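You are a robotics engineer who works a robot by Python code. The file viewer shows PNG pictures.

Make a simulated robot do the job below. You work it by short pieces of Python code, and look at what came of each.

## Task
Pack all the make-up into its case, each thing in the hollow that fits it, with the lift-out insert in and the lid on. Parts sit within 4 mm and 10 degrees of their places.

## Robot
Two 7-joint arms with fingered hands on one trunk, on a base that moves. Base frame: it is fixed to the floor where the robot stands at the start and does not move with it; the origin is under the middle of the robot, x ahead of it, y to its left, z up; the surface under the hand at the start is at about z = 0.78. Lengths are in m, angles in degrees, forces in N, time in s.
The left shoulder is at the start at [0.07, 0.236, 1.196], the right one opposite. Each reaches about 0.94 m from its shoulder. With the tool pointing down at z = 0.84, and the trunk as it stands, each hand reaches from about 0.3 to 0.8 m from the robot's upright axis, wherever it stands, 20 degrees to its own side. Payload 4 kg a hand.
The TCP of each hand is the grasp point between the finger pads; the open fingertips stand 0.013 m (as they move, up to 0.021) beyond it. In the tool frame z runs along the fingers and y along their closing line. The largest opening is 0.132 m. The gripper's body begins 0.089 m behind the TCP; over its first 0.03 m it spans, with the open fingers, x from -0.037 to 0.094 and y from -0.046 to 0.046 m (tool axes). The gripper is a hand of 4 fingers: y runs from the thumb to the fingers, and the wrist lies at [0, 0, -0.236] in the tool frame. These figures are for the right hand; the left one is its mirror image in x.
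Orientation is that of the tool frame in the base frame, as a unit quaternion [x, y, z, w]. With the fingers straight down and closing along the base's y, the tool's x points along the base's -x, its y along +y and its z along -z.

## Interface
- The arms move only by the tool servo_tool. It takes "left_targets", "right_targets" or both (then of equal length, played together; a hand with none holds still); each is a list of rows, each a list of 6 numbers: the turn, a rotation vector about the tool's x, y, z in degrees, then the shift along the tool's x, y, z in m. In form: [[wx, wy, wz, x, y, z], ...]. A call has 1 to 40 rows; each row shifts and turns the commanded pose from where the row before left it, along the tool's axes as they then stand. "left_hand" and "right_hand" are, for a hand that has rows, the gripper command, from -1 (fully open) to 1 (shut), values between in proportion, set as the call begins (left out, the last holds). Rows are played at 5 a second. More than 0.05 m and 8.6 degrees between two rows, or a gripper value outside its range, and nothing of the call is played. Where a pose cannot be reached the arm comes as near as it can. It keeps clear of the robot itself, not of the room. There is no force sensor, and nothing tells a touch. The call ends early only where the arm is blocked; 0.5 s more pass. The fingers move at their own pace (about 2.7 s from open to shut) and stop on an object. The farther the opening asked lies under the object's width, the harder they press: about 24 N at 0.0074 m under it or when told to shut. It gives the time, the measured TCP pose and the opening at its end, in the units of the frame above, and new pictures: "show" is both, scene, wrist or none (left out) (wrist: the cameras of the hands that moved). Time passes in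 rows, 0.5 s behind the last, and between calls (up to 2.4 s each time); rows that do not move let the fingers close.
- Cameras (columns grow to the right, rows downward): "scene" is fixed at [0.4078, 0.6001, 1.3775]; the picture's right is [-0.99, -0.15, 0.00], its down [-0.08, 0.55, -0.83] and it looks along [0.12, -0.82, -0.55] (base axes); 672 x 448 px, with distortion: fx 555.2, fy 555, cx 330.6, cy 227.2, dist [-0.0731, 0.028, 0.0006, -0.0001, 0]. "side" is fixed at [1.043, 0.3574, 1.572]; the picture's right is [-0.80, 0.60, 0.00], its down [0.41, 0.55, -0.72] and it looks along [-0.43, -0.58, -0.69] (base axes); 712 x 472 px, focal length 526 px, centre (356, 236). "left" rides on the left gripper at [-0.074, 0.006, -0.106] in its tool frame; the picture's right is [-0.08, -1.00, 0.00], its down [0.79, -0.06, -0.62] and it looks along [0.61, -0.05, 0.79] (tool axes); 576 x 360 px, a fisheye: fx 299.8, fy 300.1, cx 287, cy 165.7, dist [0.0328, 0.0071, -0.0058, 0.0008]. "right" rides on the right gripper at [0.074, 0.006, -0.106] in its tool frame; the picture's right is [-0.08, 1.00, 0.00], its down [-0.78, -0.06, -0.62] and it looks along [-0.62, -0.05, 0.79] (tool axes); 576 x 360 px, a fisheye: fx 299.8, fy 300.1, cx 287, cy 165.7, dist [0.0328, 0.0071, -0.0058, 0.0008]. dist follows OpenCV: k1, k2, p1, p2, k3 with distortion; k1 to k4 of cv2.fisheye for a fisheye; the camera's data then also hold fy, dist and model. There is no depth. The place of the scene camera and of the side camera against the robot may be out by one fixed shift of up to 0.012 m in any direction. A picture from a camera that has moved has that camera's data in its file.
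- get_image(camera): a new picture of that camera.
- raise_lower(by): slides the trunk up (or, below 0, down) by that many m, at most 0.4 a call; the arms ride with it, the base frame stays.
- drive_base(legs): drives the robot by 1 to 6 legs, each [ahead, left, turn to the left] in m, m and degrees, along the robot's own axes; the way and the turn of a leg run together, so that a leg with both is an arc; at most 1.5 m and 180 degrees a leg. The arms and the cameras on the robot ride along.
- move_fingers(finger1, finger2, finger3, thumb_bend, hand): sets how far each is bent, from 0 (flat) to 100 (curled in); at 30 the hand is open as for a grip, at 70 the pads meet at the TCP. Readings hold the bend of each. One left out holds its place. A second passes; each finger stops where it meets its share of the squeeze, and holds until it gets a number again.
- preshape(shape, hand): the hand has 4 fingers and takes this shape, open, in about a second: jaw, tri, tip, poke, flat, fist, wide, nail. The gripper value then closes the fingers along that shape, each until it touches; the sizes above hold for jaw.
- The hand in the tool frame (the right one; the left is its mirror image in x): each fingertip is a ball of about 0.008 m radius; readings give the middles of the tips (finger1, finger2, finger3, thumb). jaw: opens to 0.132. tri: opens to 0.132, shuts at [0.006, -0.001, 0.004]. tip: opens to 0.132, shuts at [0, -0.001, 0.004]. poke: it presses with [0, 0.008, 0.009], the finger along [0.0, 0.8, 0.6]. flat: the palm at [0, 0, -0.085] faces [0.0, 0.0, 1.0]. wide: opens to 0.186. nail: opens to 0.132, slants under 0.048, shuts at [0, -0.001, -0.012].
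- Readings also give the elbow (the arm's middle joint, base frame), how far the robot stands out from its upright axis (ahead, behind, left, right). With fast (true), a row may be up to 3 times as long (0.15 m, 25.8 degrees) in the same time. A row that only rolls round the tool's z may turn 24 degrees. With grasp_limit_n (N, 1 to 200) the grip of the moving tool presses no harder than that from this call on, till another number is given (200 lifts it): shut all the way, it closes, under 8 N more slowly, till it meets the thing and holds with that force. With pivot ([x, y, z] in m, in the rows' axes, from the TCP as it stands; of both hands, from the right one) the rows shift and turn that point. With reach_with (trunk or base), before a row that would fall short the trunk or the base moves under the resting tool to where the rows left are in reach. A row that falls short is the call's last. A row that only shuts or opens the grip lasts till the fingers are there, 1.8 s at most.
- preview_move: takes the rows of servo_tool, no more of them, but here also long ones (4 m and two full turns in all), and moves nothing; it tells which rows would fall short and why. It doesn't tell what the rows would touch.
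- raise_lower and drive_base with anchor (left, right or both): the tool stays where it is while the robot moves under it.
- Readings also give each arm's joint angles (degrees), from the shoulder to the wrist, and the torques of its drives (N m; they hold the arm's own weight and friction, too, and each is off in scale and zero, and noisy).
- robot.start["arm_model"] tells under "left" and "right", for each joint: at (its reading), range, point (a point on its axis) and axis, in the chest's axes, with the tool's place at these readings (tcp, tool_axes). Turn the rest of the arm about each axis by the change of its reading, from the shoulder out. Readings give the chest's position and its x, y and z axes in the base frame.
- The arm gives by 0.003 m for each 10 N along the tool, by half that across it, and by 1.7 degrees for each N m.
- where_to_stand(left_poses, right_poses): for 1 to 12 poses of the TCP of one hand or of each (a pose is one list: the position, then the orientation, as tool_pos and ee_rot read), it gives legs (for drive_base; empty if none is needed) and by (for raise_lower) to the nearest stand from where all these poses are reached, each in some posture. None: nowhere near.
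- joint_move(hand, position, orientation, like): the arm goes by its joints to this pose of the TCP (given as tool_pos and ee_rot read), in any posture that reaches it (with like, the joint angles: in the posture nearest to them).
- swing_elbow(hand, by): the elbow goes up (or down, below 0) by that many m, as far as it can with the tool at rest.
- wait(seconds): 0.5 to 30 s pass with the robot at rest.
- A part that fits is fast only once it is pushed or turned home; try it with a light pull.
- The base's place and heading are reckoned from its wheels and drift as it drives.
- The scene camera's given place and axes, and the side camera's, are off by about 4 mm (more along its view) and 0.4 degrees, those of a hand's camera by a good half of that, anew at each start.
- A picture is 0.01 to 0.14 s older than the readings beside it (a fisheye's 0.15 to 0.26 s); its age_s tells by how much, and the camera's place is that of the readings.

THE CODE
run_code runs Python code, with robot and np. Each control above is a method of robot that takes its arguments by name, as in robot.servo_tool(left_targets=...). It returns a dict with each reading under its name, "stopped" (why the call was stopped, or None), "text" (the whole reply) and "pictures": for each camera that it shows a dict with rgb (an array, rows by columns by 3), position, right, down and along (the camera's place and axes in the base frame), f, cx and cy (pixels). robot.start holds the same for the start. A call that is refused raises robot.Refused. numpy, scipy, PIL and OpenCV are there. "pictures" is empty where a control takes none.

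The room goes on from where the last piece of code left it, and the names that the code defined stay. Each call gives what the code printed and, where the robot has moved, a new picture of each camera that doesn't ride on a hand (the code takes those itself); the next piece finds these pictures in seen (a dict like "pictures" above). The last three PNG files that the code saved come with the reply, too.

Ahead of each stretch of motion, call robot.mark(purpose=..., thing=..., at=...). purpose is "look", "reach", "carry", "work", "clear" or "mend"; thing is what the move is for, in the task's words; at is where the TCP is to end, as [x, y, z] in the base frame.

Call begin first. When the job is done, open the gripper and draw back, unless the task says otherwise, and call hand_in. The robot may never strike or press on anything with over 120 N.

Request:
begin()

```text
The code runs in /workdir/runs/start0.
time: 0.0
left_tool_pos: [0.4834, 0.0273, 1.1206]
left_ee_rot: [0.001, 1.0, 0.0, -0.001]
left_opening: 0.1318
left_shape: jaw
left_bend: [30.0, 30.0, 30.0, 30.0]
left_fingertips: [[-0.0231, 0.0741, 0.0048], [0.0002, 0.0743, 0.0053], [0.0234, 0.0735, 0.0051], [0.0001, -0.0757, 0.0038]]
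left_joint angles: [131.8, 12.9, -103.9, 94.3, -83.7, 40.1, -101.4]
left_joint torques: [18.55, 2.26, 7.1, -3.16, 0.12, -0.12, 0.2]
left_elbow: [0.331, 0.2812, 1.4217]
right_tool_pos: [0.4792, -0.3103, 1.0511]
right_ee_rot: [0.0, 1.0, -0.001, -0.001]
right_opening: 0.1322
right_shape: jaw
right_bend: [30.0, 30.0, 30.0, 30.0]
right_fingertips: [[0.023, 0.0738, 0.0044], [-0.0002, 0.0737, 0.0044], [-0.0232, 0.0743, 0.0052], [-0.0006, -0.0745, 0.0044]]
right_joint angles: [-23.7, 143.7, 26.0, 114.2, -57.9, 38.4, 59.7]
right_joint torques: [14.9, 5.19, 7.1, -4.27, -0.08, -0.04, 0.04]
right_elbow: [0.2131, -0.4309, 1.4482]
trunk travel left (down, up): [-0.675, 0.265]
robot x, y, heading: [-0.0044, -0.0011, -0.4]
stands out: [0.585, 0.288, 0.349, 0.514]
chest position: [0.004, -0.0019, 1.1946]
chest axes: [[1.0, 0.0, -0.0033], [0.0, 1.0, 0.001], [0.0033, -0.001, 1.0]]
at 0 s; pictures: scene, side
```

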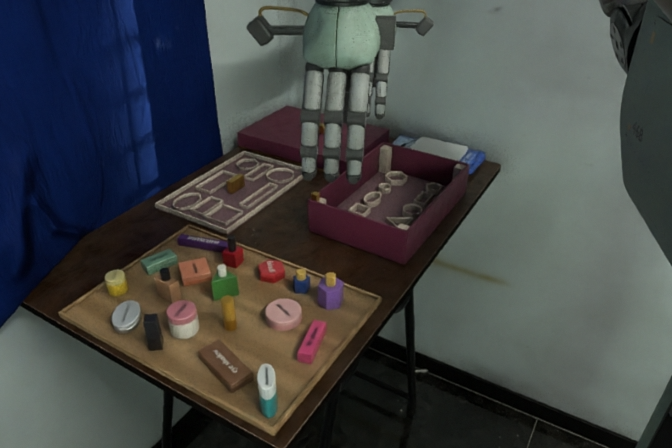

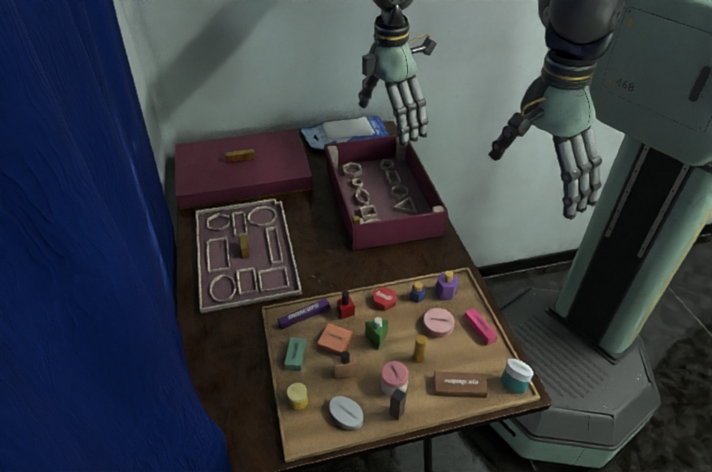

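```python
import numpy as np, cv2, json
from PIL import Image
print(robot.start.keys())
for k,v in robot.start['pictures'].items():
    print(k,{kk:(vv if kk!='rgb' else vv.shape) for kk,vv in v.items()})
print(robot.start['arm_model'])
P0={}
for c in ['scene','side','left','right']:
    r=robot.get_image(camera=c)
    P0[c]=r['pictures'][c]
    print(c,{kk:(vv if kk!='rgb' else vv.shape) for kk,vv in P0[c].items()})
    Image.fromarray(P0[c]['rgb']).save(f'p0_{c}.png')
def up(im,box,s,name):
    x0,y0,x1,y1=box
    a=cv2.resize(im[y0:y1,x0:x1],None,fx=s,fy=s,interpolation=cv2.INTER_CUBIC)
    Image.fromarray(a).save(name)
up(P0['left']['rgb'],(0,0,576,360),2,'a.png')
up(P0['right']['rgb'],(0,0,576,360),2,'b.png')
up(P0['side']['rgb'],(250,255,560,470),4,'c.png')
```

```text
dict_keys(['stopped', 'text', 'time', 'left_tool_pos', 'left_ee_rot', 'left_opening', 'left_shape', 'left_bend', 'left_fingertips', 'left_joint angles', 'left_joint torques', 'left_elbow', 'right_tool_pos', 'right_ee_rot', 'right_opening', 'right_shape', 'right_bend', 'right_fingertips', 'right_joint angles', 'right_joint torques', 'right_elbow', 'trunk travel left (down, up)', 'robot x, y, heading', 'stands out', 'chest position', 'chest axes', 'pictures', 'arm_model'])
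scene {'position': array([0.4078, 0.6001, 1.3775]), 'right': array([-0.9894, -0.1455,  0.    ]), 'down': array([-0.0803,  0.5462, -0.8338]), 'along': array([ 0.1213, -0.8249, -0.5521]), 'f': 555.2, 'cx': 330.6, 'cy': 227.2, 'fy': 555.0, 'dist': array([-0.0731,  0.028 ,  0.0006, -0.0001,  0.    ]), 'model': 'radial', 'age_s': 0.092, 'rgb': (448, 672, 3)}
right {'position': array([ 0.4055, -0.3033,  1.159 ]), 'right': array([ 7.780e-02,  9.969e-01, -3.000e-04]), 'down': array([ 0.7861, -0.0611,  0.615 ]), 'along': array([ 0.6131, -0.0481, -0.7886]), 'f': 299.8, 'cx': 287.0, 'cy': 165.7, 'fy': 300.1, 'dist': array([ 0.0328,  0.0071, -0.0058,  0.0008]), 'model': 'fisheye', 'age_s': 0.193, 'rgb': (360, 576, 3)}
left {'position': array([0.5574, 0.0338, 1.2266]), 'right': array([ 0.0754, -0.9972, -0.0012]), 'down': array([-0.7841, -0.0601,  0.6176]), 'along': array([-0.6159, -0.0456, -0.7864]), 'f': 299.8, 'cx': 287.0, 'cy': 165.7, 'fy': 300.1, 'dist': array([ 0.0328,  0.0071, -0.0058,  0.0008]), 'model': 'fisheye', 'age_s': 0.22, 'rgb': (360, 576, 3)}
side {'position': array([1.043 , 0.3574, 1.572 ]), 'right': array([-0.7993,  0.6009,  0.    ]), 'down': array([ 0.4147,  0.5515, -0.7238]), 'along': array([-0.4349, -0.5785, -0.69  ]), 'f': 525.6, 'cx': 356.0, 'cy': 236.0, 'age_s': 0.097, 'rgb': (472, 712, 3)}
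{'left': {'at': [131.8, 12.87, -103.91, 94.27, -83.69, 40.07, -101.42], 'range': [[-66.0, 170.0], [-23.0, 147.0], [-147.0, 147.0], [2.0, 144.0], [-84.0, 84.0], [-115.0, 115.0], [-172.0, 172.0]], 'point': [[0.0661, 0.1634, 0.0003], [0.0661, 0.2367, 0.0003], [0.1416, 0.2599, 0.0682], [0.3279, 0.2845, 0.2257], [0.426, 0.0203, 0.2231], [0.4759, 0.0302, 0.1633], [0.4762, 0.0301, 0.1083]], 'axis': [[0.0, -1.0, 0.001], [-0.6689, 0.0007, 0.7433], [-0.7247, -0.2233, -0.6519], [0.6095, 0.2337, -0.7576], [-0.7466, -0.1522, -0.6476], [-0.198, 0.9802, -0.0022], [-0.0055, 0.0011, 1.0]], 'slides': [False, False, False, False, False, False, False], 'tcp': [0.4772, 0.0299, -0.073], 'tool_axes': [[-1.0, 0.0, -0.0055], [0.0, 1.0, -0.0011], [0.0055, -0.0011, -1.0]]}, 'right': {'at': [-23.75, 143.7, 26.01, 114.16, -57.9, 38.35, 59.73], 'range': [[-66.0, 170.0], [-23.0, 147.0], [-147.0, 147.0], [2.0, 144.0], [-84.0, 84.0], [-115.0, 115.0], [-172.0, 172.0]], 'point': [[0.0661, -0.1611, 0.0007], [0.0661, -0.2343, 0.0007], [0.0997, -0.296, 0.0778], [0.2071, -0.4286, 0.2537], [0.4284, -0.2829, 0.1575], [0.4708, -0.3076, 0.0962], [0.4711, -0.3077, 0.0412]], 'axis': [[0.0, -1.0, 0.001], [-0.9166, 0.0004, 0.3997], [0.3221, -0.5913, 0.7393], [-0.1893, 0.725, 0.6622], [0.6735, -0.3949, 0.6248], [0.5048, 0.8633, 0.0015], [0.0056, -0.0015, -1.0]], 'slides': [False, False, False, False, False, False, False], 'tcp': [0.4721, -0.308, -0.1401], 'tool_axes': [[-1.0, 0.0007, -0.0056], [0.0008, 1.0, -0.0015], [0.0056, -0.0015, -1.0]]}}
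scene {'position': array([0.4078, 0.6001, 1.3775]), 'right': array([-0.9894, -0.1455,  0.    ]), 'down': array([-0.0803,  0.5462, -0.8338]), 'along': array([ 0.1213, -0.8249, -0.5521]), 'f': 555.2, 'cx': 330.6, 'cy': 227.2, 'fy': 555.0, 'dist': array([-0.0731,  0.028 ,  0.0006, -0.0001,  0.    ]), 'model': 'radial', 'age_s': 0.092, 'rgb': (448, 672, 3)}
side {'position': array([1.043 , 0.3574, 1.572 ]), 'right': array([-0.7993,  0.6009,  0.    ]), 'down': array([ 0.4147,  0.5515, -0.7238]), 'along': array([-0.4349, -0.5785, -0.69  ]), 'f': 525.6, 'cx': 356.0, 'cy': 236.0, 'age_s': 0.097, 'rgb': (472, 712, 3)}
left {'position': array([0.5574, 0.0338, 1.2266]), 'right': array([ 0.0754, -0.9972, -0.0012]), 'down': array([-0.7841, -0.0601,  0.6176]), 'along': array([-0.6159, -0.0456, -0.7864]), 'f': 299.8, 'cx': 287.0, 'cy': 165.7, 'fy': 300.1, 'dist': array([ 0.0328,  0.0071, -0.0058,  0.0008]), 'model': 'fisheye', 'age_s': 0.22, 'rgb': (360, 576, 3)}
right {'position': array([ 0.4055, -0.3033,  1.159 ]), 'right': array([ 7.780e-02,  9.969e-01, -3.000e-04]), 'down': array([ 0.7861, -0.0611,  0.615 ]), 'along': array([ 0.6131, -0.0481, -0.7886]), 'f': 299.8, 'cx': 287.0, 'cy': 165.7, 'fy': 300.1, 'dist': array([ 0.0328,  0.0071, -0.0058,  0.0008]), 'model': 'fisheye', 'age_s': 0.193, 'rgb': (360, 576, 3)}
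at 0 s; pictures: a.png, b.png, c.png
```

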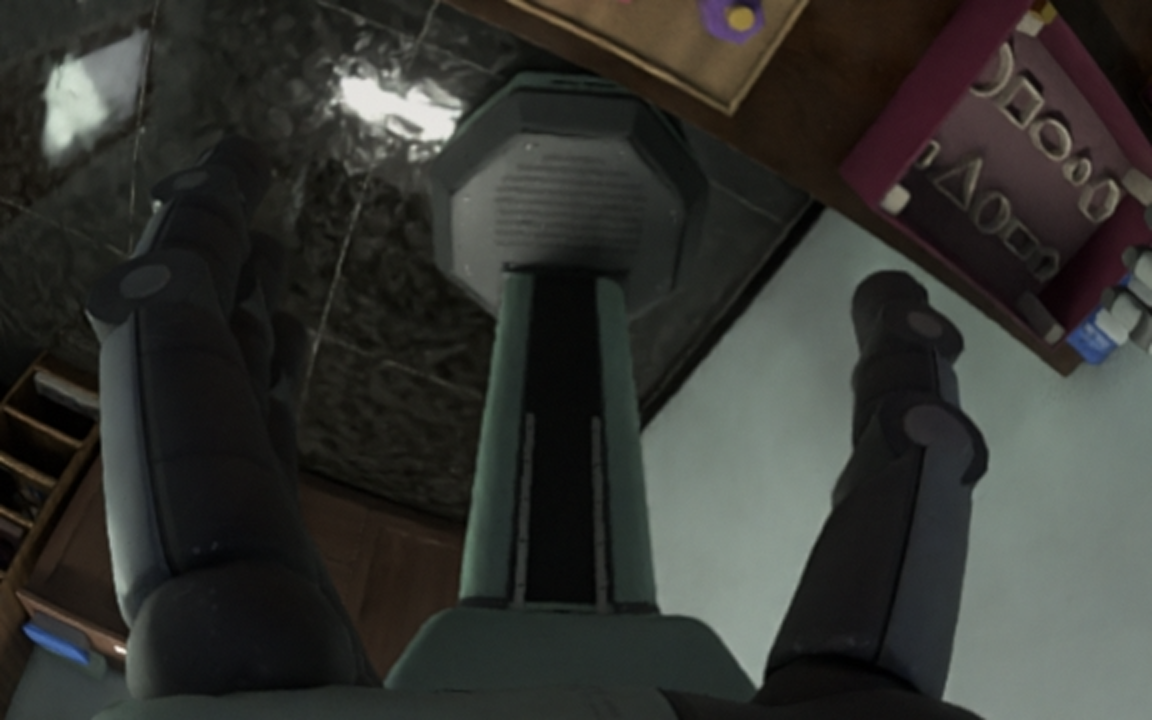

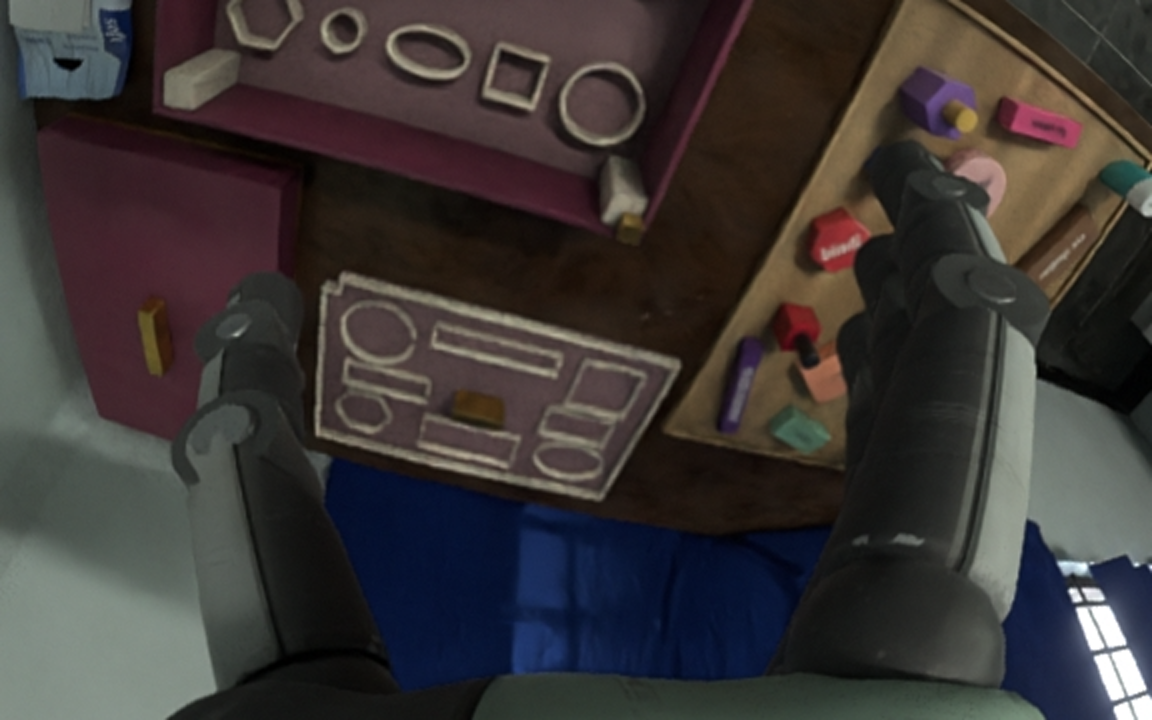

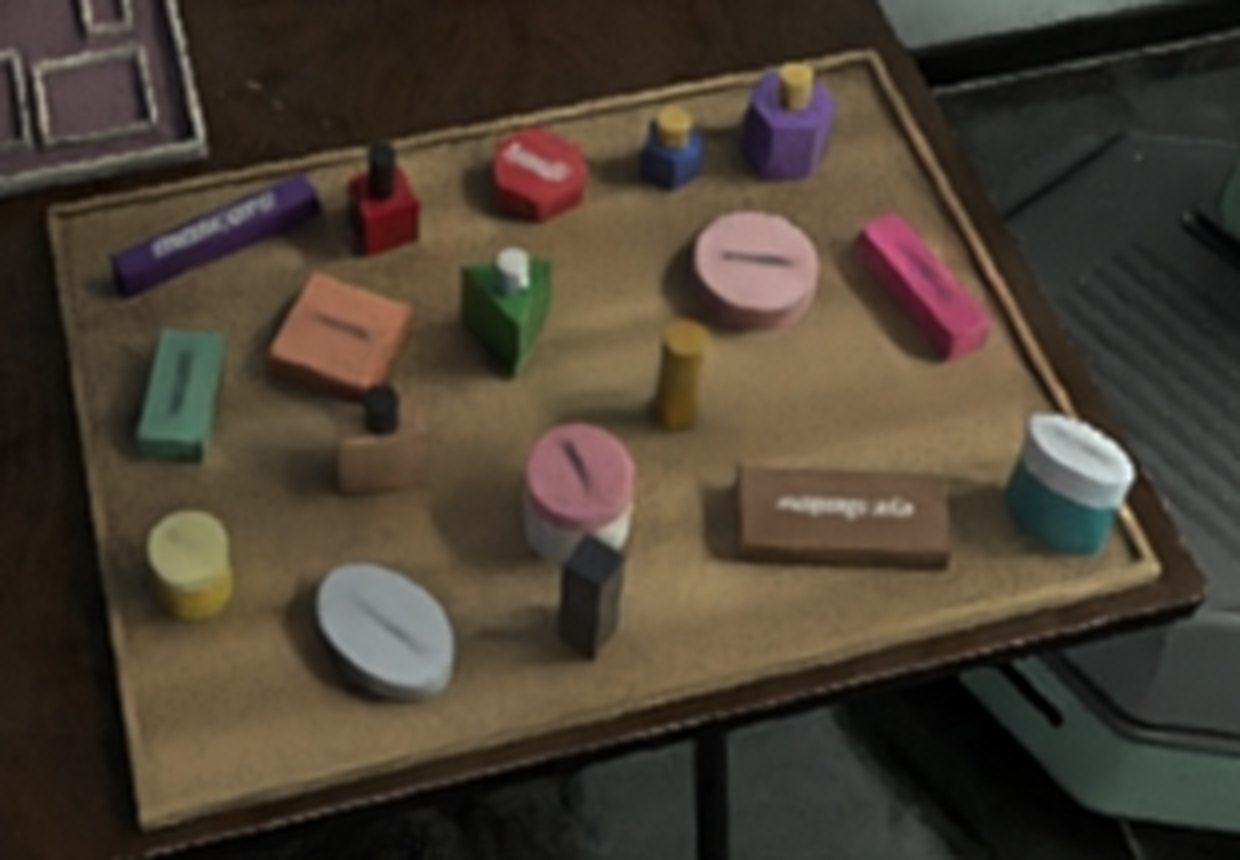

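```python
def avg(c,n=8):
    ims=[];
    for i in range(n):
        p=robot.get_image(camera=c)['pictures'][c]
        ims.append(p['rgb'].astype(np.float32))
    q=dict(p); q['rgbf']=np.mean(ims,0); q['rgb']=np.clip(q['rgbf']+0.5,0,255).astype(np.uint8)
    q['sd']=float(np.std(ims,0).mean())
    return q
import time
t=time.time()
A0={c:avg(c) for c in ['scene','side','left','right']}
print(time.time()-t,{c:A0[c]['sd'] for c in A0})
def up(im,box,s,name,g=1.0):
    x0,y0,x1,y1=box
    a=cv2.resize(im[y0:y1,x0:x1].astype(np.float32),None,fx=s,fy=s,interpolation=cv2.INTER_CUBIC)
    a=255*(np.clip(a,0,255)/255)**g
    Image.fromarray(a.astype(np.uint8)).save(name)
up(A0['side']['rgbf'],(165,105,465,320),4,'a.png',0.7)
up(A0['scene']['rgbf'],(145,95,505,275),4,'b.png',0.7)
up(A0['scene']['rgbf'],(50,215,390,445),4,'c.png',0.7)
import os; print(os.getcwd())
```

```text
243.6810929775238 {'scene': 0.8875014185905457, 'side': 0.9156618714332581, 'left': 3.0443429946899414, 'right': 2.259885787963867}
/workdir/runs/start0
at 0 s; pictures: a.png, b.png, c.png
```

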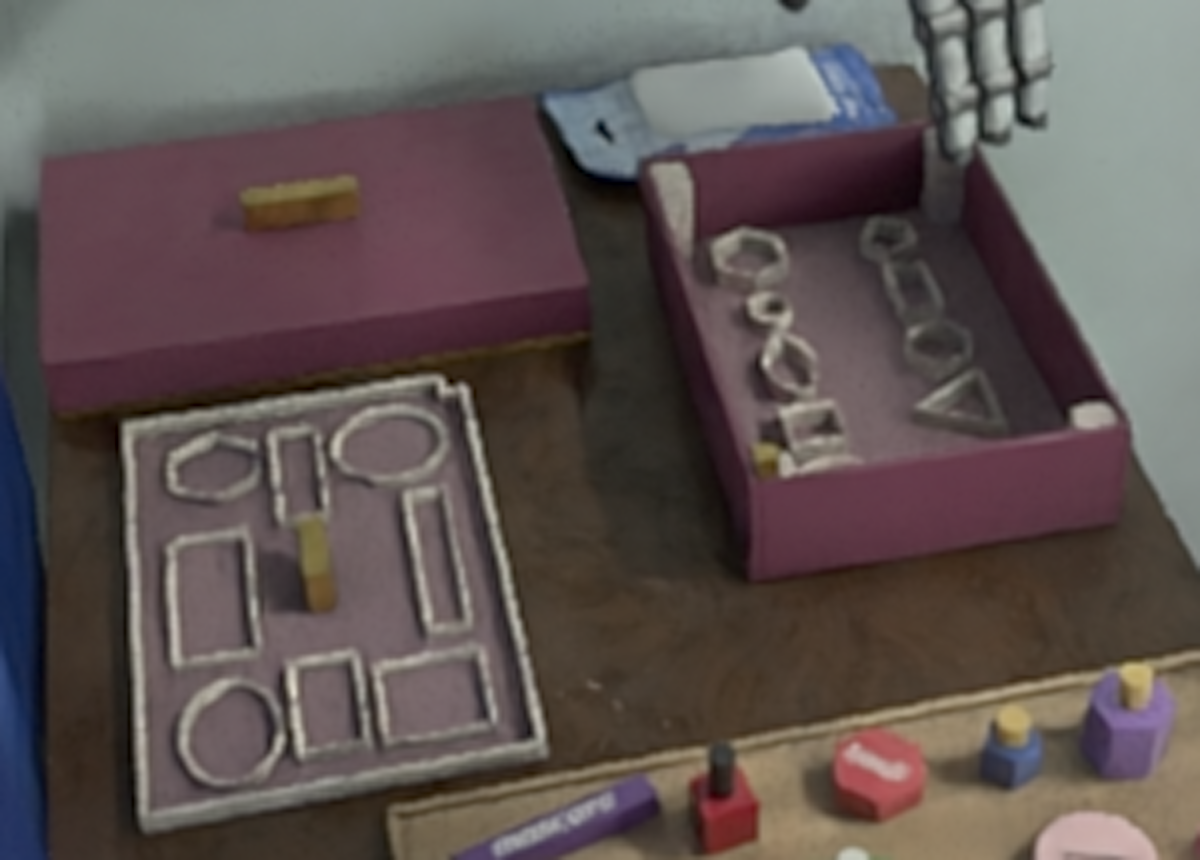

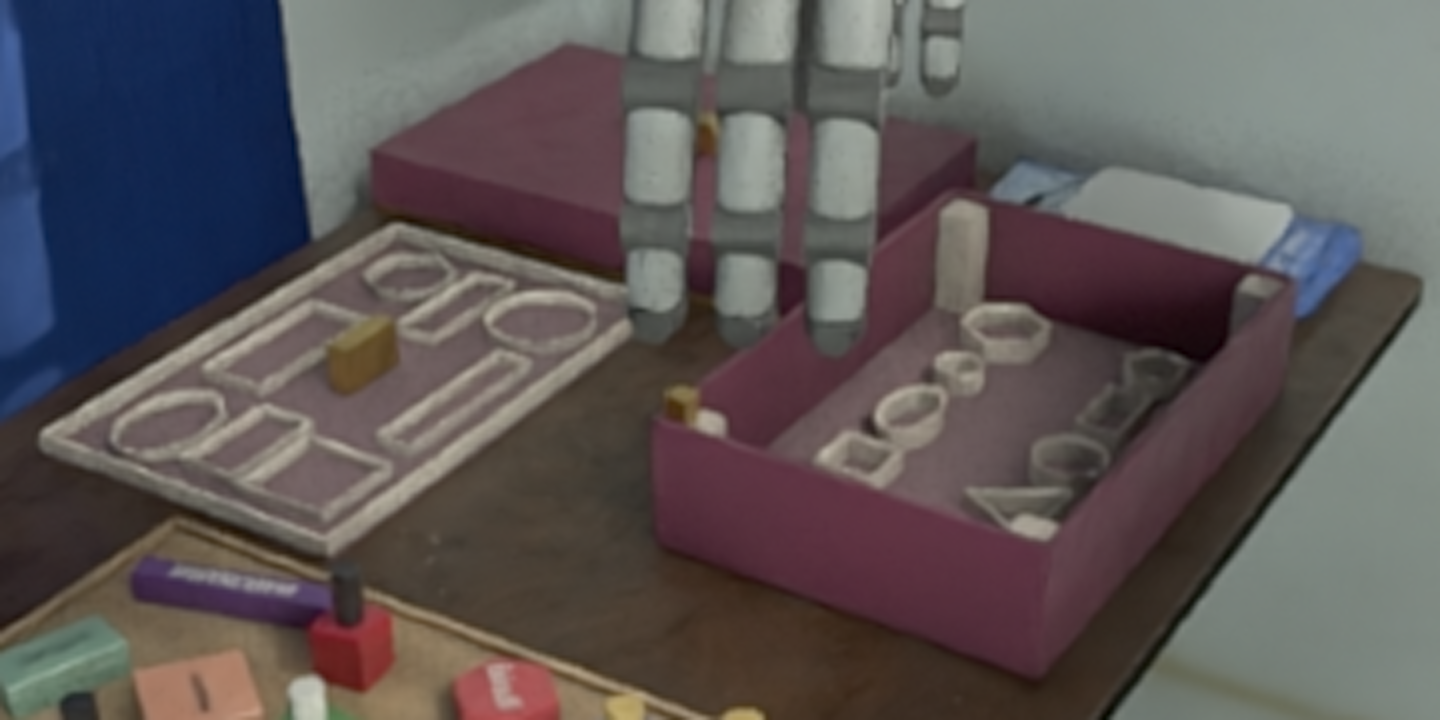

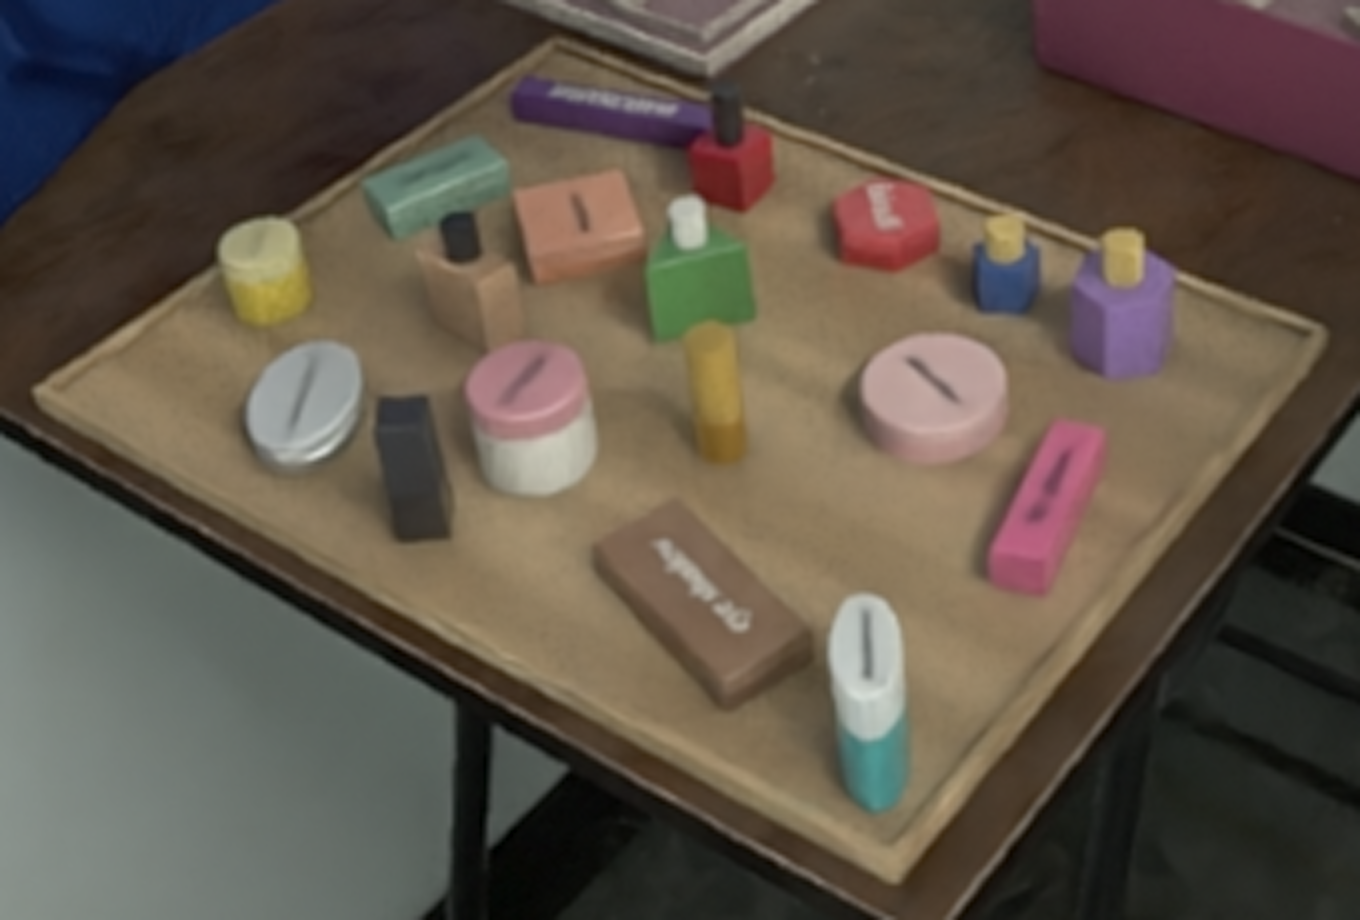

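```python
lib = r'''
import numpy as np, cv2
from PIL import Image
from scipy.spatial.transform import Rotation as Rot
from scipy.optimize import least_squares
def camR(p):
    R=np.array([p['right'],p['down'],p['along']],float).T
    u,s,vt=np.linalg.svd(R); return u@vt
def proj_c(p,Xc):
    Xc=np.atleast_2d(Xc)
    f=p['f']; fy=p.get('fy',f); m=p.get('model')
    if m=='fisheye':
        r=np.hypot(Xc[:,0],Xc[:,1])+1e-12; th=np.arctan2(r,Xc[:,2]); k=p['dist']
        thd=th*(1+k[0]*th**2+k[1]*th**4+k[2]*th**6+k[3]*th**8)
        x=Xc[:,0]/r*thd; y=Xc[:,1]/r*thd
    else:
        x=Xc[:,0]/Xc[:,2]; y=Xc[:,1]/Xc[:,2]
        if m=='radial':
            k1,k2,p1,p2,k3=p['dist']; r2=x*x+y*y; d=1+k1*r2+k2*r2**2+k3*r2**3
            x,y=x*d+2*p1*x*y+p2*(r2+2*x*x), y*d+p1*(r2+2*y*y)+2*p2*x*y
    return np.stack([f*x+p['cx'],fy*y+p['cy']],1)
def pose(p):
    return (p['R'] if 'R' in p else camR(p)), np.array(p['C'] if 'C' in p else p['position'],float)
def proj(p,X):
    R,C=pose(p); return proj_c(p,(np.atleast_2d(X)-C)@R)
def ray_c(p,uv):
    uv=np.atleast_2d(np.array(uv,float)); f=p['f']; fy=p.get('fy',f); m=p.get('model')
    x=(uv[:,0]-p['cx'])/f; y=(uv[:,1]-p['cy'])/fy
    if m=='fisheye':
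        thd=np.hypot(x,y)+1e-12; th=thd.copy(); k=p['dist']
        for i in range(20): th=thd/(1+k[0]*th**2+k[1]*th**4+k[2]*th**6+k[3]*th**8)
        return np.stack([x/thd*np.sin(th),y/thd*np.sin(th),np.cos(th)],1)
    if m=='radial':
        k1,k2,p1,p2,k3=p['dist']; x0,y0=x.copy(),y.copy()
        for i in range(20):
            r2=x*x+y*y; d=1+k1*r2+k2*r2**2+k3*r2**3
            x,y=(x0-2*p1*x*y-p2*(r2+2*x*x))/d,(y0-p1*(r2+2*y*y)-2*p2*x*y)/d
    v=np.stack([x,y,np.ones_like(x)],1); return v/np.linalg.norm(v,axis=1,keepdims=True)
def ray(p,uv):
    R,C=pose(p); return C,ray_c(p,uv)@R.T
def onz(p,uv,z):
    C,d=ray(p,uv); return C+d*((z-C[2])/d[:,2])[:,None]
def tri(obs):
    A=np.zeros((3,3)); b=np.zeros(3)
    for p,uv in obs:
        C,d=ray(p,uv); d=d[0]; M=np.eye(3)-np.outer(d,d); A+=M; b+=M@C
    X=np.linalg.solve(A,b)
    return X,[np.round(proj(p,X)[0]-uv,1) for p,uv in obs]
def up(im,box,s,name=None,g=1.0):
    x0,y0,x1,y1=box
    a=cv2.resize(im[y0:y1,x0:x1].astype(np.float32),None,fx=s,fy=s,interpolation=cv2.INTER_CUBIC)
    a=(255*(np.clip(a,0,255)/255)**g).astype(np.uint8)
    if name: Image.fromarray(a).save(name)
    return np.ascontiguousarray(a)
def unz(uv,box,s):
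    return (np.array(uv,float)+0.5)/s-0.5+np.array(box[:2])
'''
open('lib.py','w').write(lib); exec(lib)
S,C_,L_,R_=A0['side'],A0['scene'],A0['left'],A0['right']
sA=lambda u,v:(S,unz((u,v),(165,105),4)); sC=lambda u,v:(S,unz((u,v),(250,255),4))
cB=lambda u,v:(C_,unz((u,v),(145,95),4)); cC=lambda u,v:(C_,unz((u,v),(50,215),4))
rr=lambda u,v:(R_,unz((u,v),(0,0),2)); ll=lambda u,v:(L_,unz((u,v),(0,0),2))
pts={
'tray_far_x':[sC(50,210),cC(556,40),rr(664,432)],
'tray_near_case':[sC(875,53),cC(1325,328),ll(733,111)],
'tray_near_left':[sC(1155,567),cC(898,868)],
'tray_far_left':[sC(141,825),cC(35,393)],
'case_key_top':[sA(768,449),cB(682,394),rr(630,234)],
'case_c1_top':[sA(752,482),cB(655,420),rr(641,243)],
'case_c1_bot':[sA(752,582),cB(657,542)],
'case_c2_top':[sA(1130,427),cB(1050,545),ll(843,170)],
'case_c2_bot':[sA(1116,520),cB(1040,678)],
'case_c3_top':[sA(642,160),cB(955,190),rr(154,113)],
'case_c4_top':[sA(962,120),cB(1294,278)],
'ins_1':[sA(545,745),cB(328,541),rr(680,364)],
'ins_2':[sA(143,820),cB(42,435),rr(602,498)],
'ins_3':[sA(123,425),cB(396,225),rr(317,433)],
'ins_handle':[sA(316,548),cB(364,335),rr(478,410)],
'lid_1':[sA(45,365),cB(372,152),],
'lid_2':[sA(40,160),cB(568,45),rr(100,416)],
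'lid_3':[sA(535,98),cB(976,142),rr(38,135)],
'lid_4':[sA(586,287),rr(283,187)],
'lid_h':[sA(300,189),rr(150,341)],
'purple_cap':[sC(796,73),cC(1123,240),rr(964,121),ll(741,19)],
'blue_cap':[sC(674,118),cC(1005,226)],
'red_cap':[sC(381,153),cC(727,94),rr(811,359)],
'green_cap':[sC(512,260),cC(687,208)],
'beige_cap':[sC(381,400),cC(458,222)],
'gold':[sC(686,338),cC(712,340)],
'jar':[sC(580,470),cC(526,378)],
'black':[sC(594,558),cC(403,413)],
'yellow':[sC(189,545),cC(260,243)],
'teal':[sC(1080,450),cC(866,642)],
'pinkround':[sC(756,258),cC(934,380)],
'gloss':[sC(925,270),cC(1049,487)],
'shadow':[sC(845,505),cC(702,586)],
'oval':[sC(385,623),cC(304,394)],
'blush':[sC(540,165),cC(887,208)],
'orange':[sC(342,325),cC(580,212)],
'mint':[sC(182,385),cC(437,168)],
'mascara':[sC(213,223),cC(617,100),rr(743,387)],
}
for k,o in pts.items():
    X,e=tri(o); print(k,np.round(X,4),[list(x) for x in e])
```

```text
tray_far_x [ 0.8111 -0.2509  0.7895] [[np.float64(-1.5), np.float64(0.2)], [np.float64(0.6), np.float64(-1.0)], [np.float64(1.3), np.float64(-1.4)]]
tray_near_case [ 0.4291 -0.0903  0.7896] [[np.float64(-3.1), np.float64(0.1)], [np.float64(-1.2), np.float64(-0.6)], [np.float64(-3.6), np.float64(3.6)]]
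tray_near_left [0.5395 0.1845 0.7882] [[np.float64(0.1), np.float64(0.5)], [np.float64(0.3), np.float64(-0.5)]]
tray_far_left [0.9263 0.026  0.7897] [[np.float64(0.0), np.float64(0.2)], [np.float64(0.2), np.float64(-0.2)]]
case_key_top [ 0.5654 -0.282   0.8632] [[np.float64(-1.8), np.float64(0.6)], [np.float64(0.6), np.float64(-1.3)], [np.float64(2.6), np.float64(-2.6)]]
case_c1_top [ 0.5783 -0.276   0.8518] [[np.float64(-1.2), np.float64(0.6)], [np.float64(0.1), np.float64(-1.3)], [np.float64(1.6), np.float64(-2.4)]]
case_c1_bot [ 0.5781 -0.2729  0.7832] [[np.float64(-0.0), np.float64(0.3)], [np.float64(0.2), np.float64(-0.3)]]
case_c2_top [ 0.4065 -0.1749  0.8592] [[np.float64(1.1), np.float64(4.3)], [np.float64(-8.2), np.float64(1.7)], [np.float64(4.6), np.float64(13.2)]]
case_c2_bot [ 0.3916 -0.1915  0.7833] [[np.float64(-0.0), np.float64(0.5)], [np.float64(0.3), np.float64(-0.5)]]
case_c3_top [ 0.4572 -0.5527  0.8511] [[np.float64(-1.4), np.float64(-0.3)], [np.float64(-0.0), np.float64(-1.3)], [np.float64(3.0), np.float64(-3.8)]]
case_c4_top [ 0.274  -0.4626  0.8529] [[np.float64(-0.0), np.float64(0.4)], [np.float64(0.2), np.float64(-0.4)]]
ins_1 [ 0.7307 -0.2401  0.7905] [[np.float64(-1.2), np.float64(-0.0)], [np.float64(0.6), np.float64(-0.3)], [np.float64(1.1), np.float64(-0.7)]]
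ins_2 [ 0.9064 -0.3129  0.7915] [[np.float64(-0.9), np.float64(0.3)], [np.float64(0.7), np.float64(-0.5)], [np.float64(0.7), np.float64(-0.4)]]
ins_3 [ 0.7939 -0.5814  0.7913] [[np.float64(-0.6), np.float64(0.4)], [np.float64(0.5), np.float64(-0.8)], [np.float64(0.7), np.float64(-0.6)]]
ins_handle [ 0.7599 -0.412   0.8059] [[np.float64(-0.7), np.float64(0.5)], [np.float64(1.6), np.float64(0.3)], [np.float64(0.6), np.float64(1.2)]]
lid_1 [ 0.8167 -0.6158  0.8225] [[np.float64(-0.0), np.float64(0.8)], [np.float64(0.4), np.float64(-0.7)]]
lid_2 [ 0.7367 -0.8152  0.8213] [[np.float64(-0.4), np.float64(0.3)], [np.float64(0.3), np.float64(-1.2)], [np.float64(0.9), np.float64(-1.0)]]
lid_3 [ 0.4511 -0.6875  0.8248] [[np.float64(-1.4), np.float64(-0.3)], [np.float64(0.2), np.float64(-2.0)], [np.float64(3.4), np.float64(-3.7)]]
lid_4 [ 0.5326 -0.5003  0.8221] [[np.float64(-0.8), np.float64(-0.7)], [np.float64(1.5), np.float64(-1.3)]]
lid_h [ 0.6318 -0.658   0.8448] [[np.float64(-0.3), np.float64(-0.5)], [np.float64(0.6), np.float64(-0.5)]]
purple_cap [ 0.5082 -0.0723  0.8405] [[np.float64(-2.4), np.float64(0.8)], [np.float64(-0.7), np.float64(-0.9)], [np.float64(1.2), np.float64(-0.9)], [np.float64(-1.7), np.float64(2.6)]]
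blue_cap [ 0.5579 -0.0936  0.8244] [[np.float64(0.0), np.float64(0.4)], [np.float64(0.3), np.float64(-0.4)]]
red_cap [ 0.6897 -0.1496  0.8393] [[np.float64(-1.2), np.float64(0.6)], [np.float64(0.2), np.float64(-1.2)], [np.float64(1.2), np.float64(-1.7)]]
green_cap [ 0.6796 -0.0639  0.8425] [[np.float64(0.0), np.float64(0.6)], [np.float64(0.3), np.float64(-0.5)]]
beige_cap [ 0.7662 -0.0407  0.8429] [[np.float64(0.0), np.float64(0.4)], [np.float64(0.2), np.float64(-0.3)]]
gold [0.6465 0.0109 0.842 ] [[np.float64(0.0), np.float64(0.5)], [np.float64(0.3), np.float64(-0.5)]]
jar [0.7153 0.0254 0.8267] [[np.float64(0.0), np.float64(0.4)], [np.float64(0.2), np.float64(-0.3)]]
black [0.743  0.0656 0.8425] [[np.float64(0.1), np.float64(0.7)], [np.float64(0.5), np.float64(-0.6)]]
yellow [ 0.8578 -0.0448  0.8186] [[np.float64(0.0), np.float64(0.7)], [np.float64(0.4), np.float64(-0.5)]]
teal [0.5565 0.1443 0.8426] [[np.float64(-0.0), np.float64(-0.3)], [np.float64(-0.2), np.float64(0.3)]]
pinkround [ 0.5719 -0.02    0.8052] [[np.float64(0.0), np.float64(0.5)], [np.float64(0.3), np.float64(-0.5)]]
gloss [0.5178 0.0322 0.8079] [[np.float64(0.1), np.float64(0.7)], [np.float64(0.5), np.float64(-0.8)]]
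shadow [0.6289 0.0934 0.8035] [[np.float64(0.1), np.float64(0.6)], [np.float64(0.4), np.float64(-0.6)]]
oval [0.8104 0.0216 0.8026] [[np.float64(0.1), np.float64(0.7)], [np.float64(0.4), np.float64(-0.6)]]
blush [ 0.615  -0.122   0.8049] [[np.float64(0.0), np.float64(0.1)], [np.float64(0.1), np.float64(-0.1)]]
orange [ 0.7431 -0.1025  0.8043] [[np.float64(0.1), np.float64(0.9)], [np.float64(0.5), np.float64(-0.8)]]
mint [ 0.8155 -0.1195  0.8055] [[np.float64(-0.0), np.float64(-0.0)], [np.float64(-0.0), np.float64(0.0)]]
mascara [ 0.7561 -0.1882  0.8001] [[np.float64(-0.1), np.float64(0.6)], [np.float64(1.0), np.float64(0.1)], [np.float64(-0.0), np.float64(0.9)]]
at 0 s; pictures: none, as the robot has not moved
```

```python
up(A0['scene']['rgbf'],(130,230,672,448),3,'a.png',0.45)
up(A0['side']['rgbf'],(380,180,712,472),4,'b.png',0.5)
up(A0['left']['rgbf'],(0,0,576,360),2.5,'c.png',0.55)
```

```text
at 0 s; pictures: a.png, b.png, c.png
```

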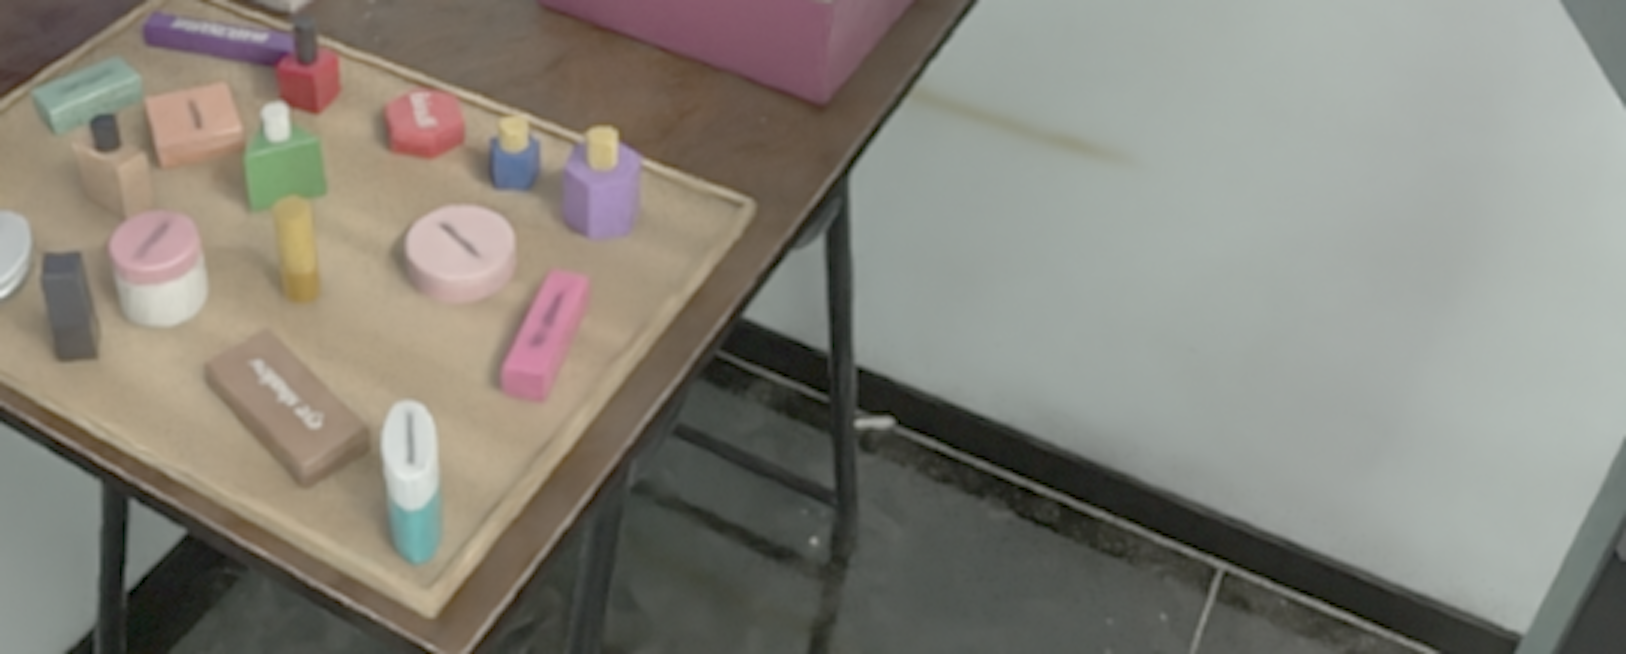

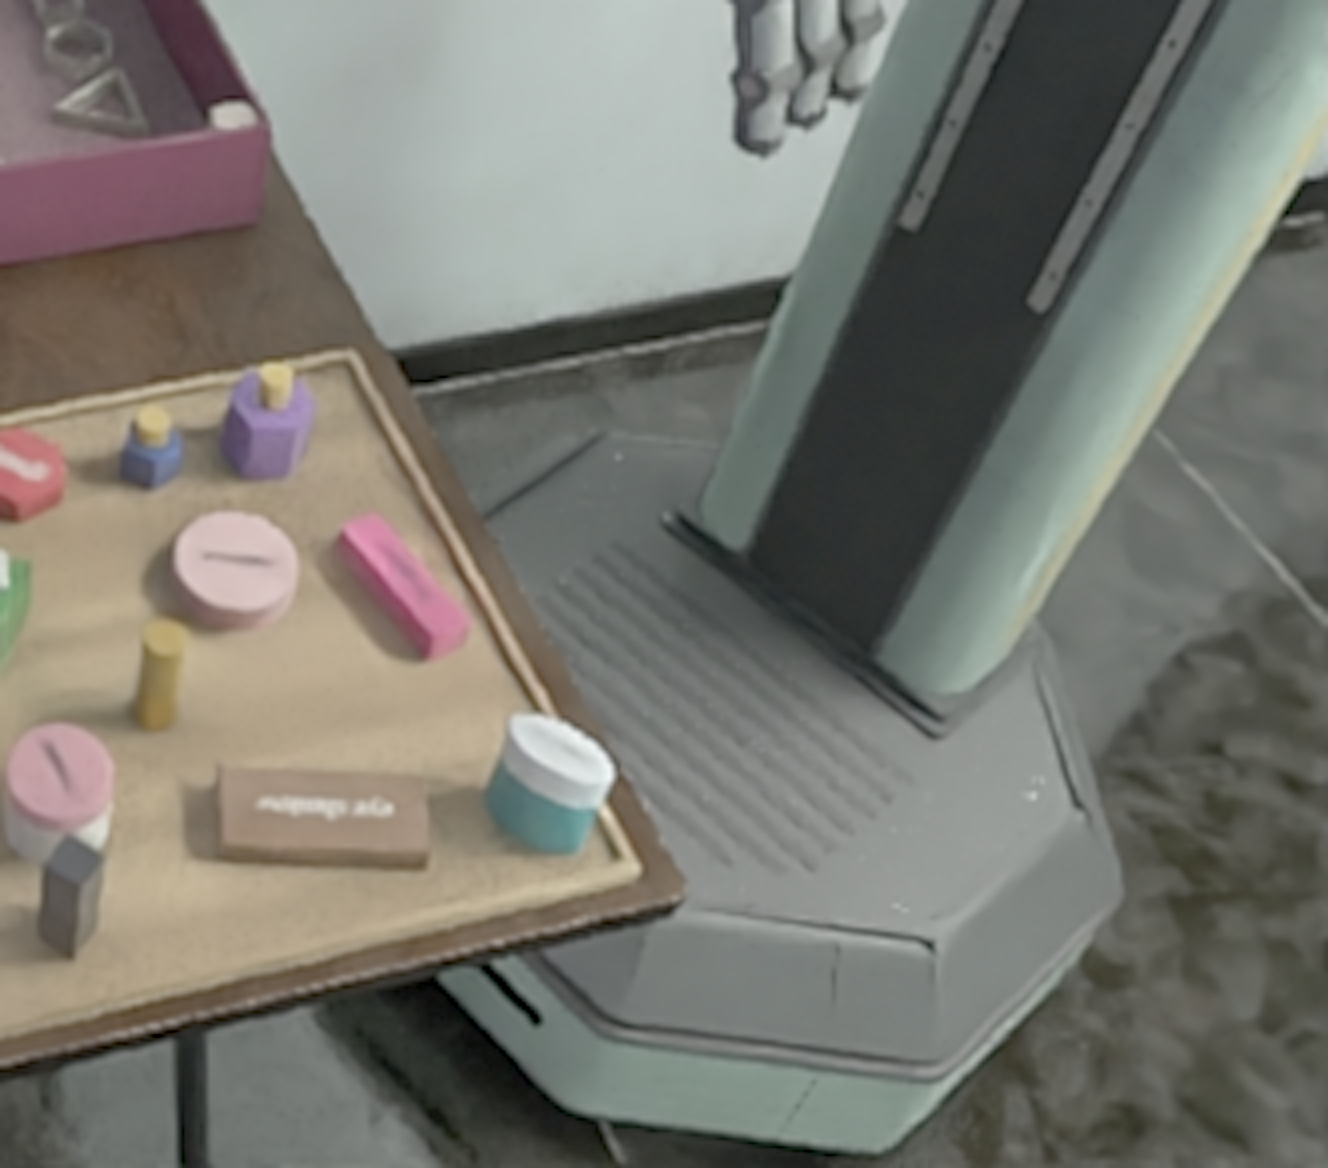

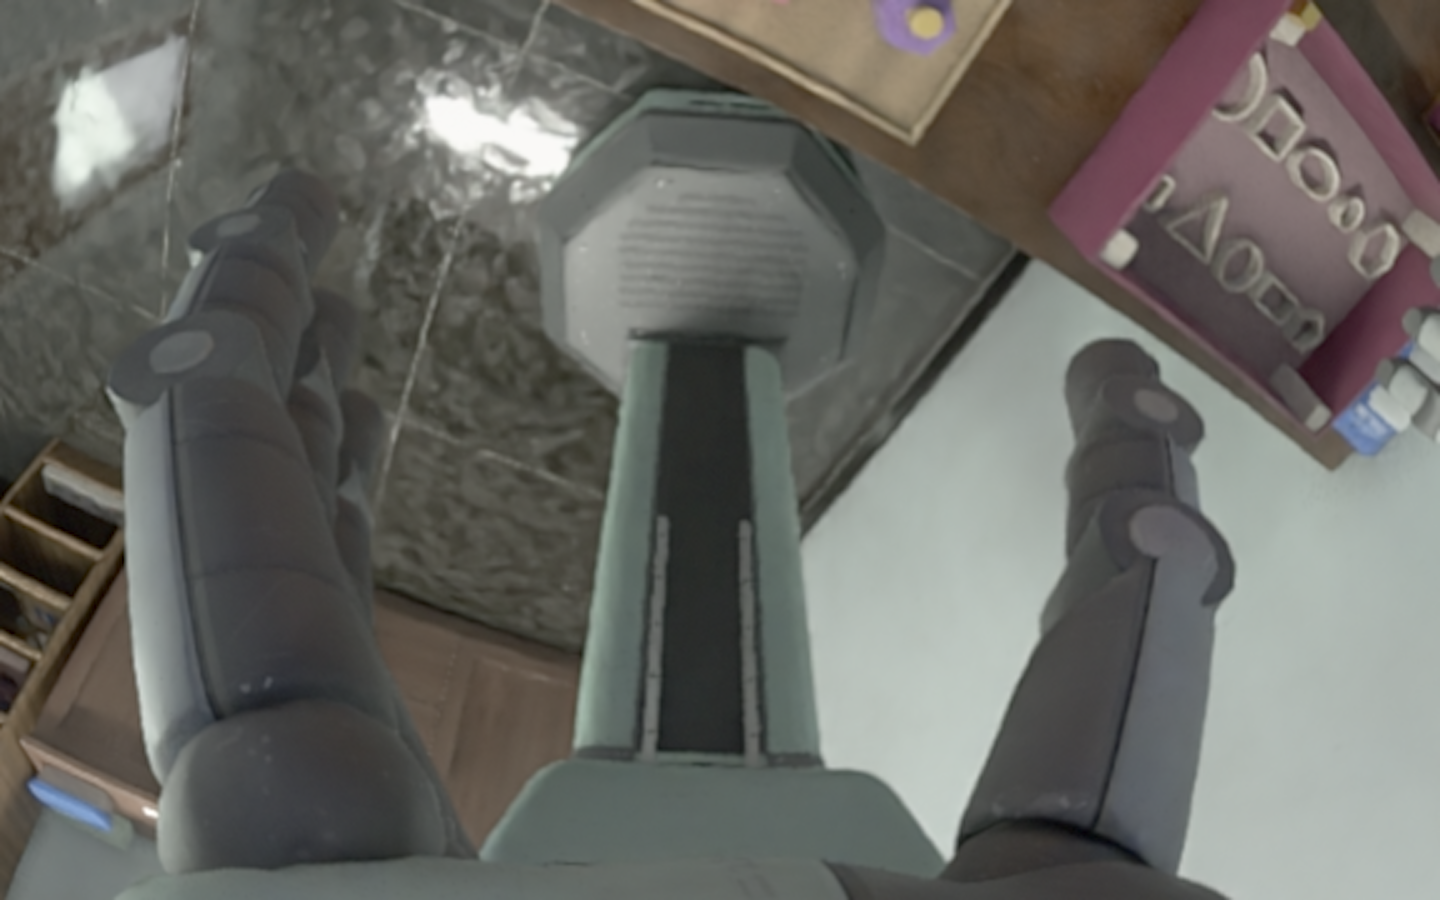

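```python
th=np.radians(-22.8); U=np.array([np.cos(th),np.sin(th),0]); V=np.array([-np.sin(th),np.cos(th),0])
uv=lambda X:np.round(np.c_[np.atleast_2d(X)@U,np.atleast_2d(X)@V,np.atleast_2d(X)[:,2]],3)
z=lambda u,v:unz((u,v),(130,230),3)
print('leg foot',uv(onz(C_,z(842,558),0)))
print('skirt',uv(onz(C_,[z(730,352),z(1000,478),z(1440,650)],0)))
print('skirt back',uv(onz(C_,[z(230,570),z(160,650)],0)))
zs=lambda u,v:unz((u,v),(380,180),4)
print('skirt side',uv(onz(S,[zs(420,388),zs(770,320)],0)))
zl=lambda u,v:unz((u,v),(0,0),2.5)
print('skirt left',uv(onz(L_,[zl(1015,255),zl(810,505)],0)))
print('table corner',uv(onz(S,[zs(683,890),zs(0,1050),zs(275,160)],0.783)),uv(onz(L_,[zl(1335,468),zl(560,3)],0.783)))
print('base pts',uv(onz(L_,[zl(650,92),zl(770,97),zl(540,205)],0.1)),onz(L_,[zl(650,92),zl(770,97),zl(540,205)],0.1))
print('base pts side',onz(S,[zs(570,1112),zs(890,1152)],0.05))
# legs: rays
for nm,cam,pp in [('legA',C_,z(835,200)),('legB',C_,z(605,500)),('legB2',C_,z(585,650)),('legC',C_,z(115,490)),('legC2',C_,z(110,650)),('legS',S,zs(190,1045)),('legS2',S,zs(195,1160))]:
    print(nm,[list(uv(onz(cam,pp,h))[0]) for h in (0,0.2,0.4,0.6)])
for nm in pts: print(nm,uv(tri(pts[nm])[0])[0])
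print(onz(L_,[zl(640,335),zl(785,340)],0.28), tri([(L_,zl(632,335)),(S,zs(940,730))]),tri([(L_,zl(785,343)),(S,zs(668,517))]))
```

```text
leg foot [[ 0.488 -0.319  0.   ]]
skirt [[ 0.715 -0.512  0.   ]
 [ 0.388 -0.496  0.   ]
 [-0.051 -0.51   0.   ]]
skirt back [[1.    0.009 0.   ]
 [0.995 0.114 0.   ]]
skirt side [[-0.022 -0.51   0.   ]
 [-0.413 -0.509  0.   ]]
skirt left [[ 0.238 -0.513  0.   ]
 [-0.496 -0.501  0.   ]]
table corner [[ 0.409  0.39   0.783]
 [ 0.698  0.387  0.783]
 [ 0.406 -0.07   0.783]] [[ 0.417 -0.503  0.783]
 [ 0.414  0.304  0.783]]
base pts [[ 0.212  0.215  0.1  ]
 [ 0.286  0.052  0.1  ]
 [-0.034  0.299  0.1  ]] [[ 0.2783958   0.11632956  0.1       ]
 [ 0.28366637 -0.06316906  0.1       ]
 [ 0.08425344  0.28924504  0.1       ]]
base pts side [[0.25891112 0.11876286 0.05      ]
 [0.0980027  0.27581814 0.05      ]]
legA [[np.float64(0.723), np.float64(-0.814), np.float64(0.0)], [np.float64(0.639), np.float64(-0.593), np.float64(0.2)], [np.float64(0.555), np.float64(-0.371), np.float64(0.4)], [np.float64(0.471), np.float64(-0.15), np.float64(0.6)]]
legB [[np.float64(0.728), np.float64(-0.26), np.float64(0.0)], [np.float64(0.643), np.float64(-0.119), np.float64(0.2)], [np.float64(0.558), np.float64(0.022), np.float64(0.4)], [np.float64(0.473), np.float64(0.163), np.float64(0.6)]]
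legB2 [[np.float64(0.652), np.float64(-0.098), np.float64(0.0)], [np.float64(0.578), np.float64(0.02), np.float64(0.2)], [np.float64(0.504), np.float64(0.137), np.float64(0.4)], [np.float64(0.431), np.float64(0.255), np.float64(0.6)]]
legC [[np.float64(1.169), np.float64(-0.004), np.float64(0.0)], [np.float64(1.02), np.float64(0.1), np.float64(0.2)], [np.float64(0.871), np.float64(0.204), np.float64(0.4)], [np.float64(0.722), np.float64(0.308), np.float64(0.6)]]
legC2 [[np.float64(1.036), np.float64(0.139), np.float64(0.0)], [np.float64(0.906), np.float64(0.222), np.float64(0.2)], [np.float64(0.776), np.float64(0.305), np.float64(0.4)], [np.float64(0.647), np.float64(0.388), np.float64(0.6)]]
legS [[np.float64(0.431), np.float64(0.074), np.float64(0.0)], [np.float64(0.481), np.float64(0.158), np.float64(0.2)], [np.float64(0.531), np.float64(0.242), np.float64(0.4)], [np.float64(0.581), np.float64(0.326), np.float64(0.6)]]
legS2 [[np.float64(0.457), np.float64(0.157), np.float64(0.0)], [np.float64(0.504), np.float64(0.231), np.float64(0.2)], [np.float64(0.55), np.float64(0.304), np.float64(0.4)], [np.float64(0.597), np.float64(0.377), np.float64(0.6)]]
tray_far_x [0.845 0.083 0.79 ]
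tray_near_case [0.431 0.083 0.79 ]
tray_near_left [0.426 0.379 0.788]
tray_far_left [0.844 0.383 0.79 ]
case_key_top [ 0.631 -0.041  0.863]
case_c1_top [ 0.64  -0.03   0.852]
case_c1_bot [ 0.639 -0.028  0.783]
case_c2_top [ 0.443 -0.004  0.859]
case_c2_bot [ 0.435 -0.025  0.783]
case_c3_top [ 0.636 -0.332  0.851]
case_c4_top [ 0.432 -0.32   0.853]
ins_1 [0.767 0.062 0.791]
ins_2 [0.957 0.063 0.792]
ins_3 [ 0.957 -0.228  0.791]
ins_handle [ 0.86  -0.085  0.806]
lid_1 [ 0.992 -0.251  0.823]
lid_2 [ 0.995 -0.466  0.821]
lid_3 [ 0.682 -0.459  0.825]
lid_4 [ 0.685 -0.255  0.822]
lid_h [ 0.837 -0.362  0.845]
purple_cap [0.497 0.13  0.841]
blue_cap [0.551 0.13  0.824]
red_cap [0.694 0.129 0.839]
green_cap [0.651 0.204 0.842]
beige_cap [0.722 0.259 0.843]
gold [0.592 0.261 0.842]
jar [0.65  0.301 0.827]
black [0.659 0.348 0.843]
yellow [0.808 0.291 0.819]
teal [0.457 0.349 0.843]
pinkround [0.535 0.203 0.805]
gloss [0.465 0.23  0.808]
shadow [0.544 0.33  0.803]
oval [0.739 0.334 0.803]
blush [0.614 0.126 0.805]
orange [0.725 0.193 0.804]
mint [0.798 0.206 0.805]
mascara [0.77  0.119 0.8  ]
[[-0.04177967  0.10667432  0.28      ]
 [-0.03420415 -0.10993851  0.28      ]] (array([-0.06729237,  0.12450413,  0.2492356 ]), [array([-0.8,  1.1]), array([-1.9,  0.4])]) (array([-0.03921683, -0.10719386,  0.28585513]), [array([-0.8,  0.7]), array([-1.4,  0.1])])
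at 0 s; pictures: none, as the robot has not moved
```

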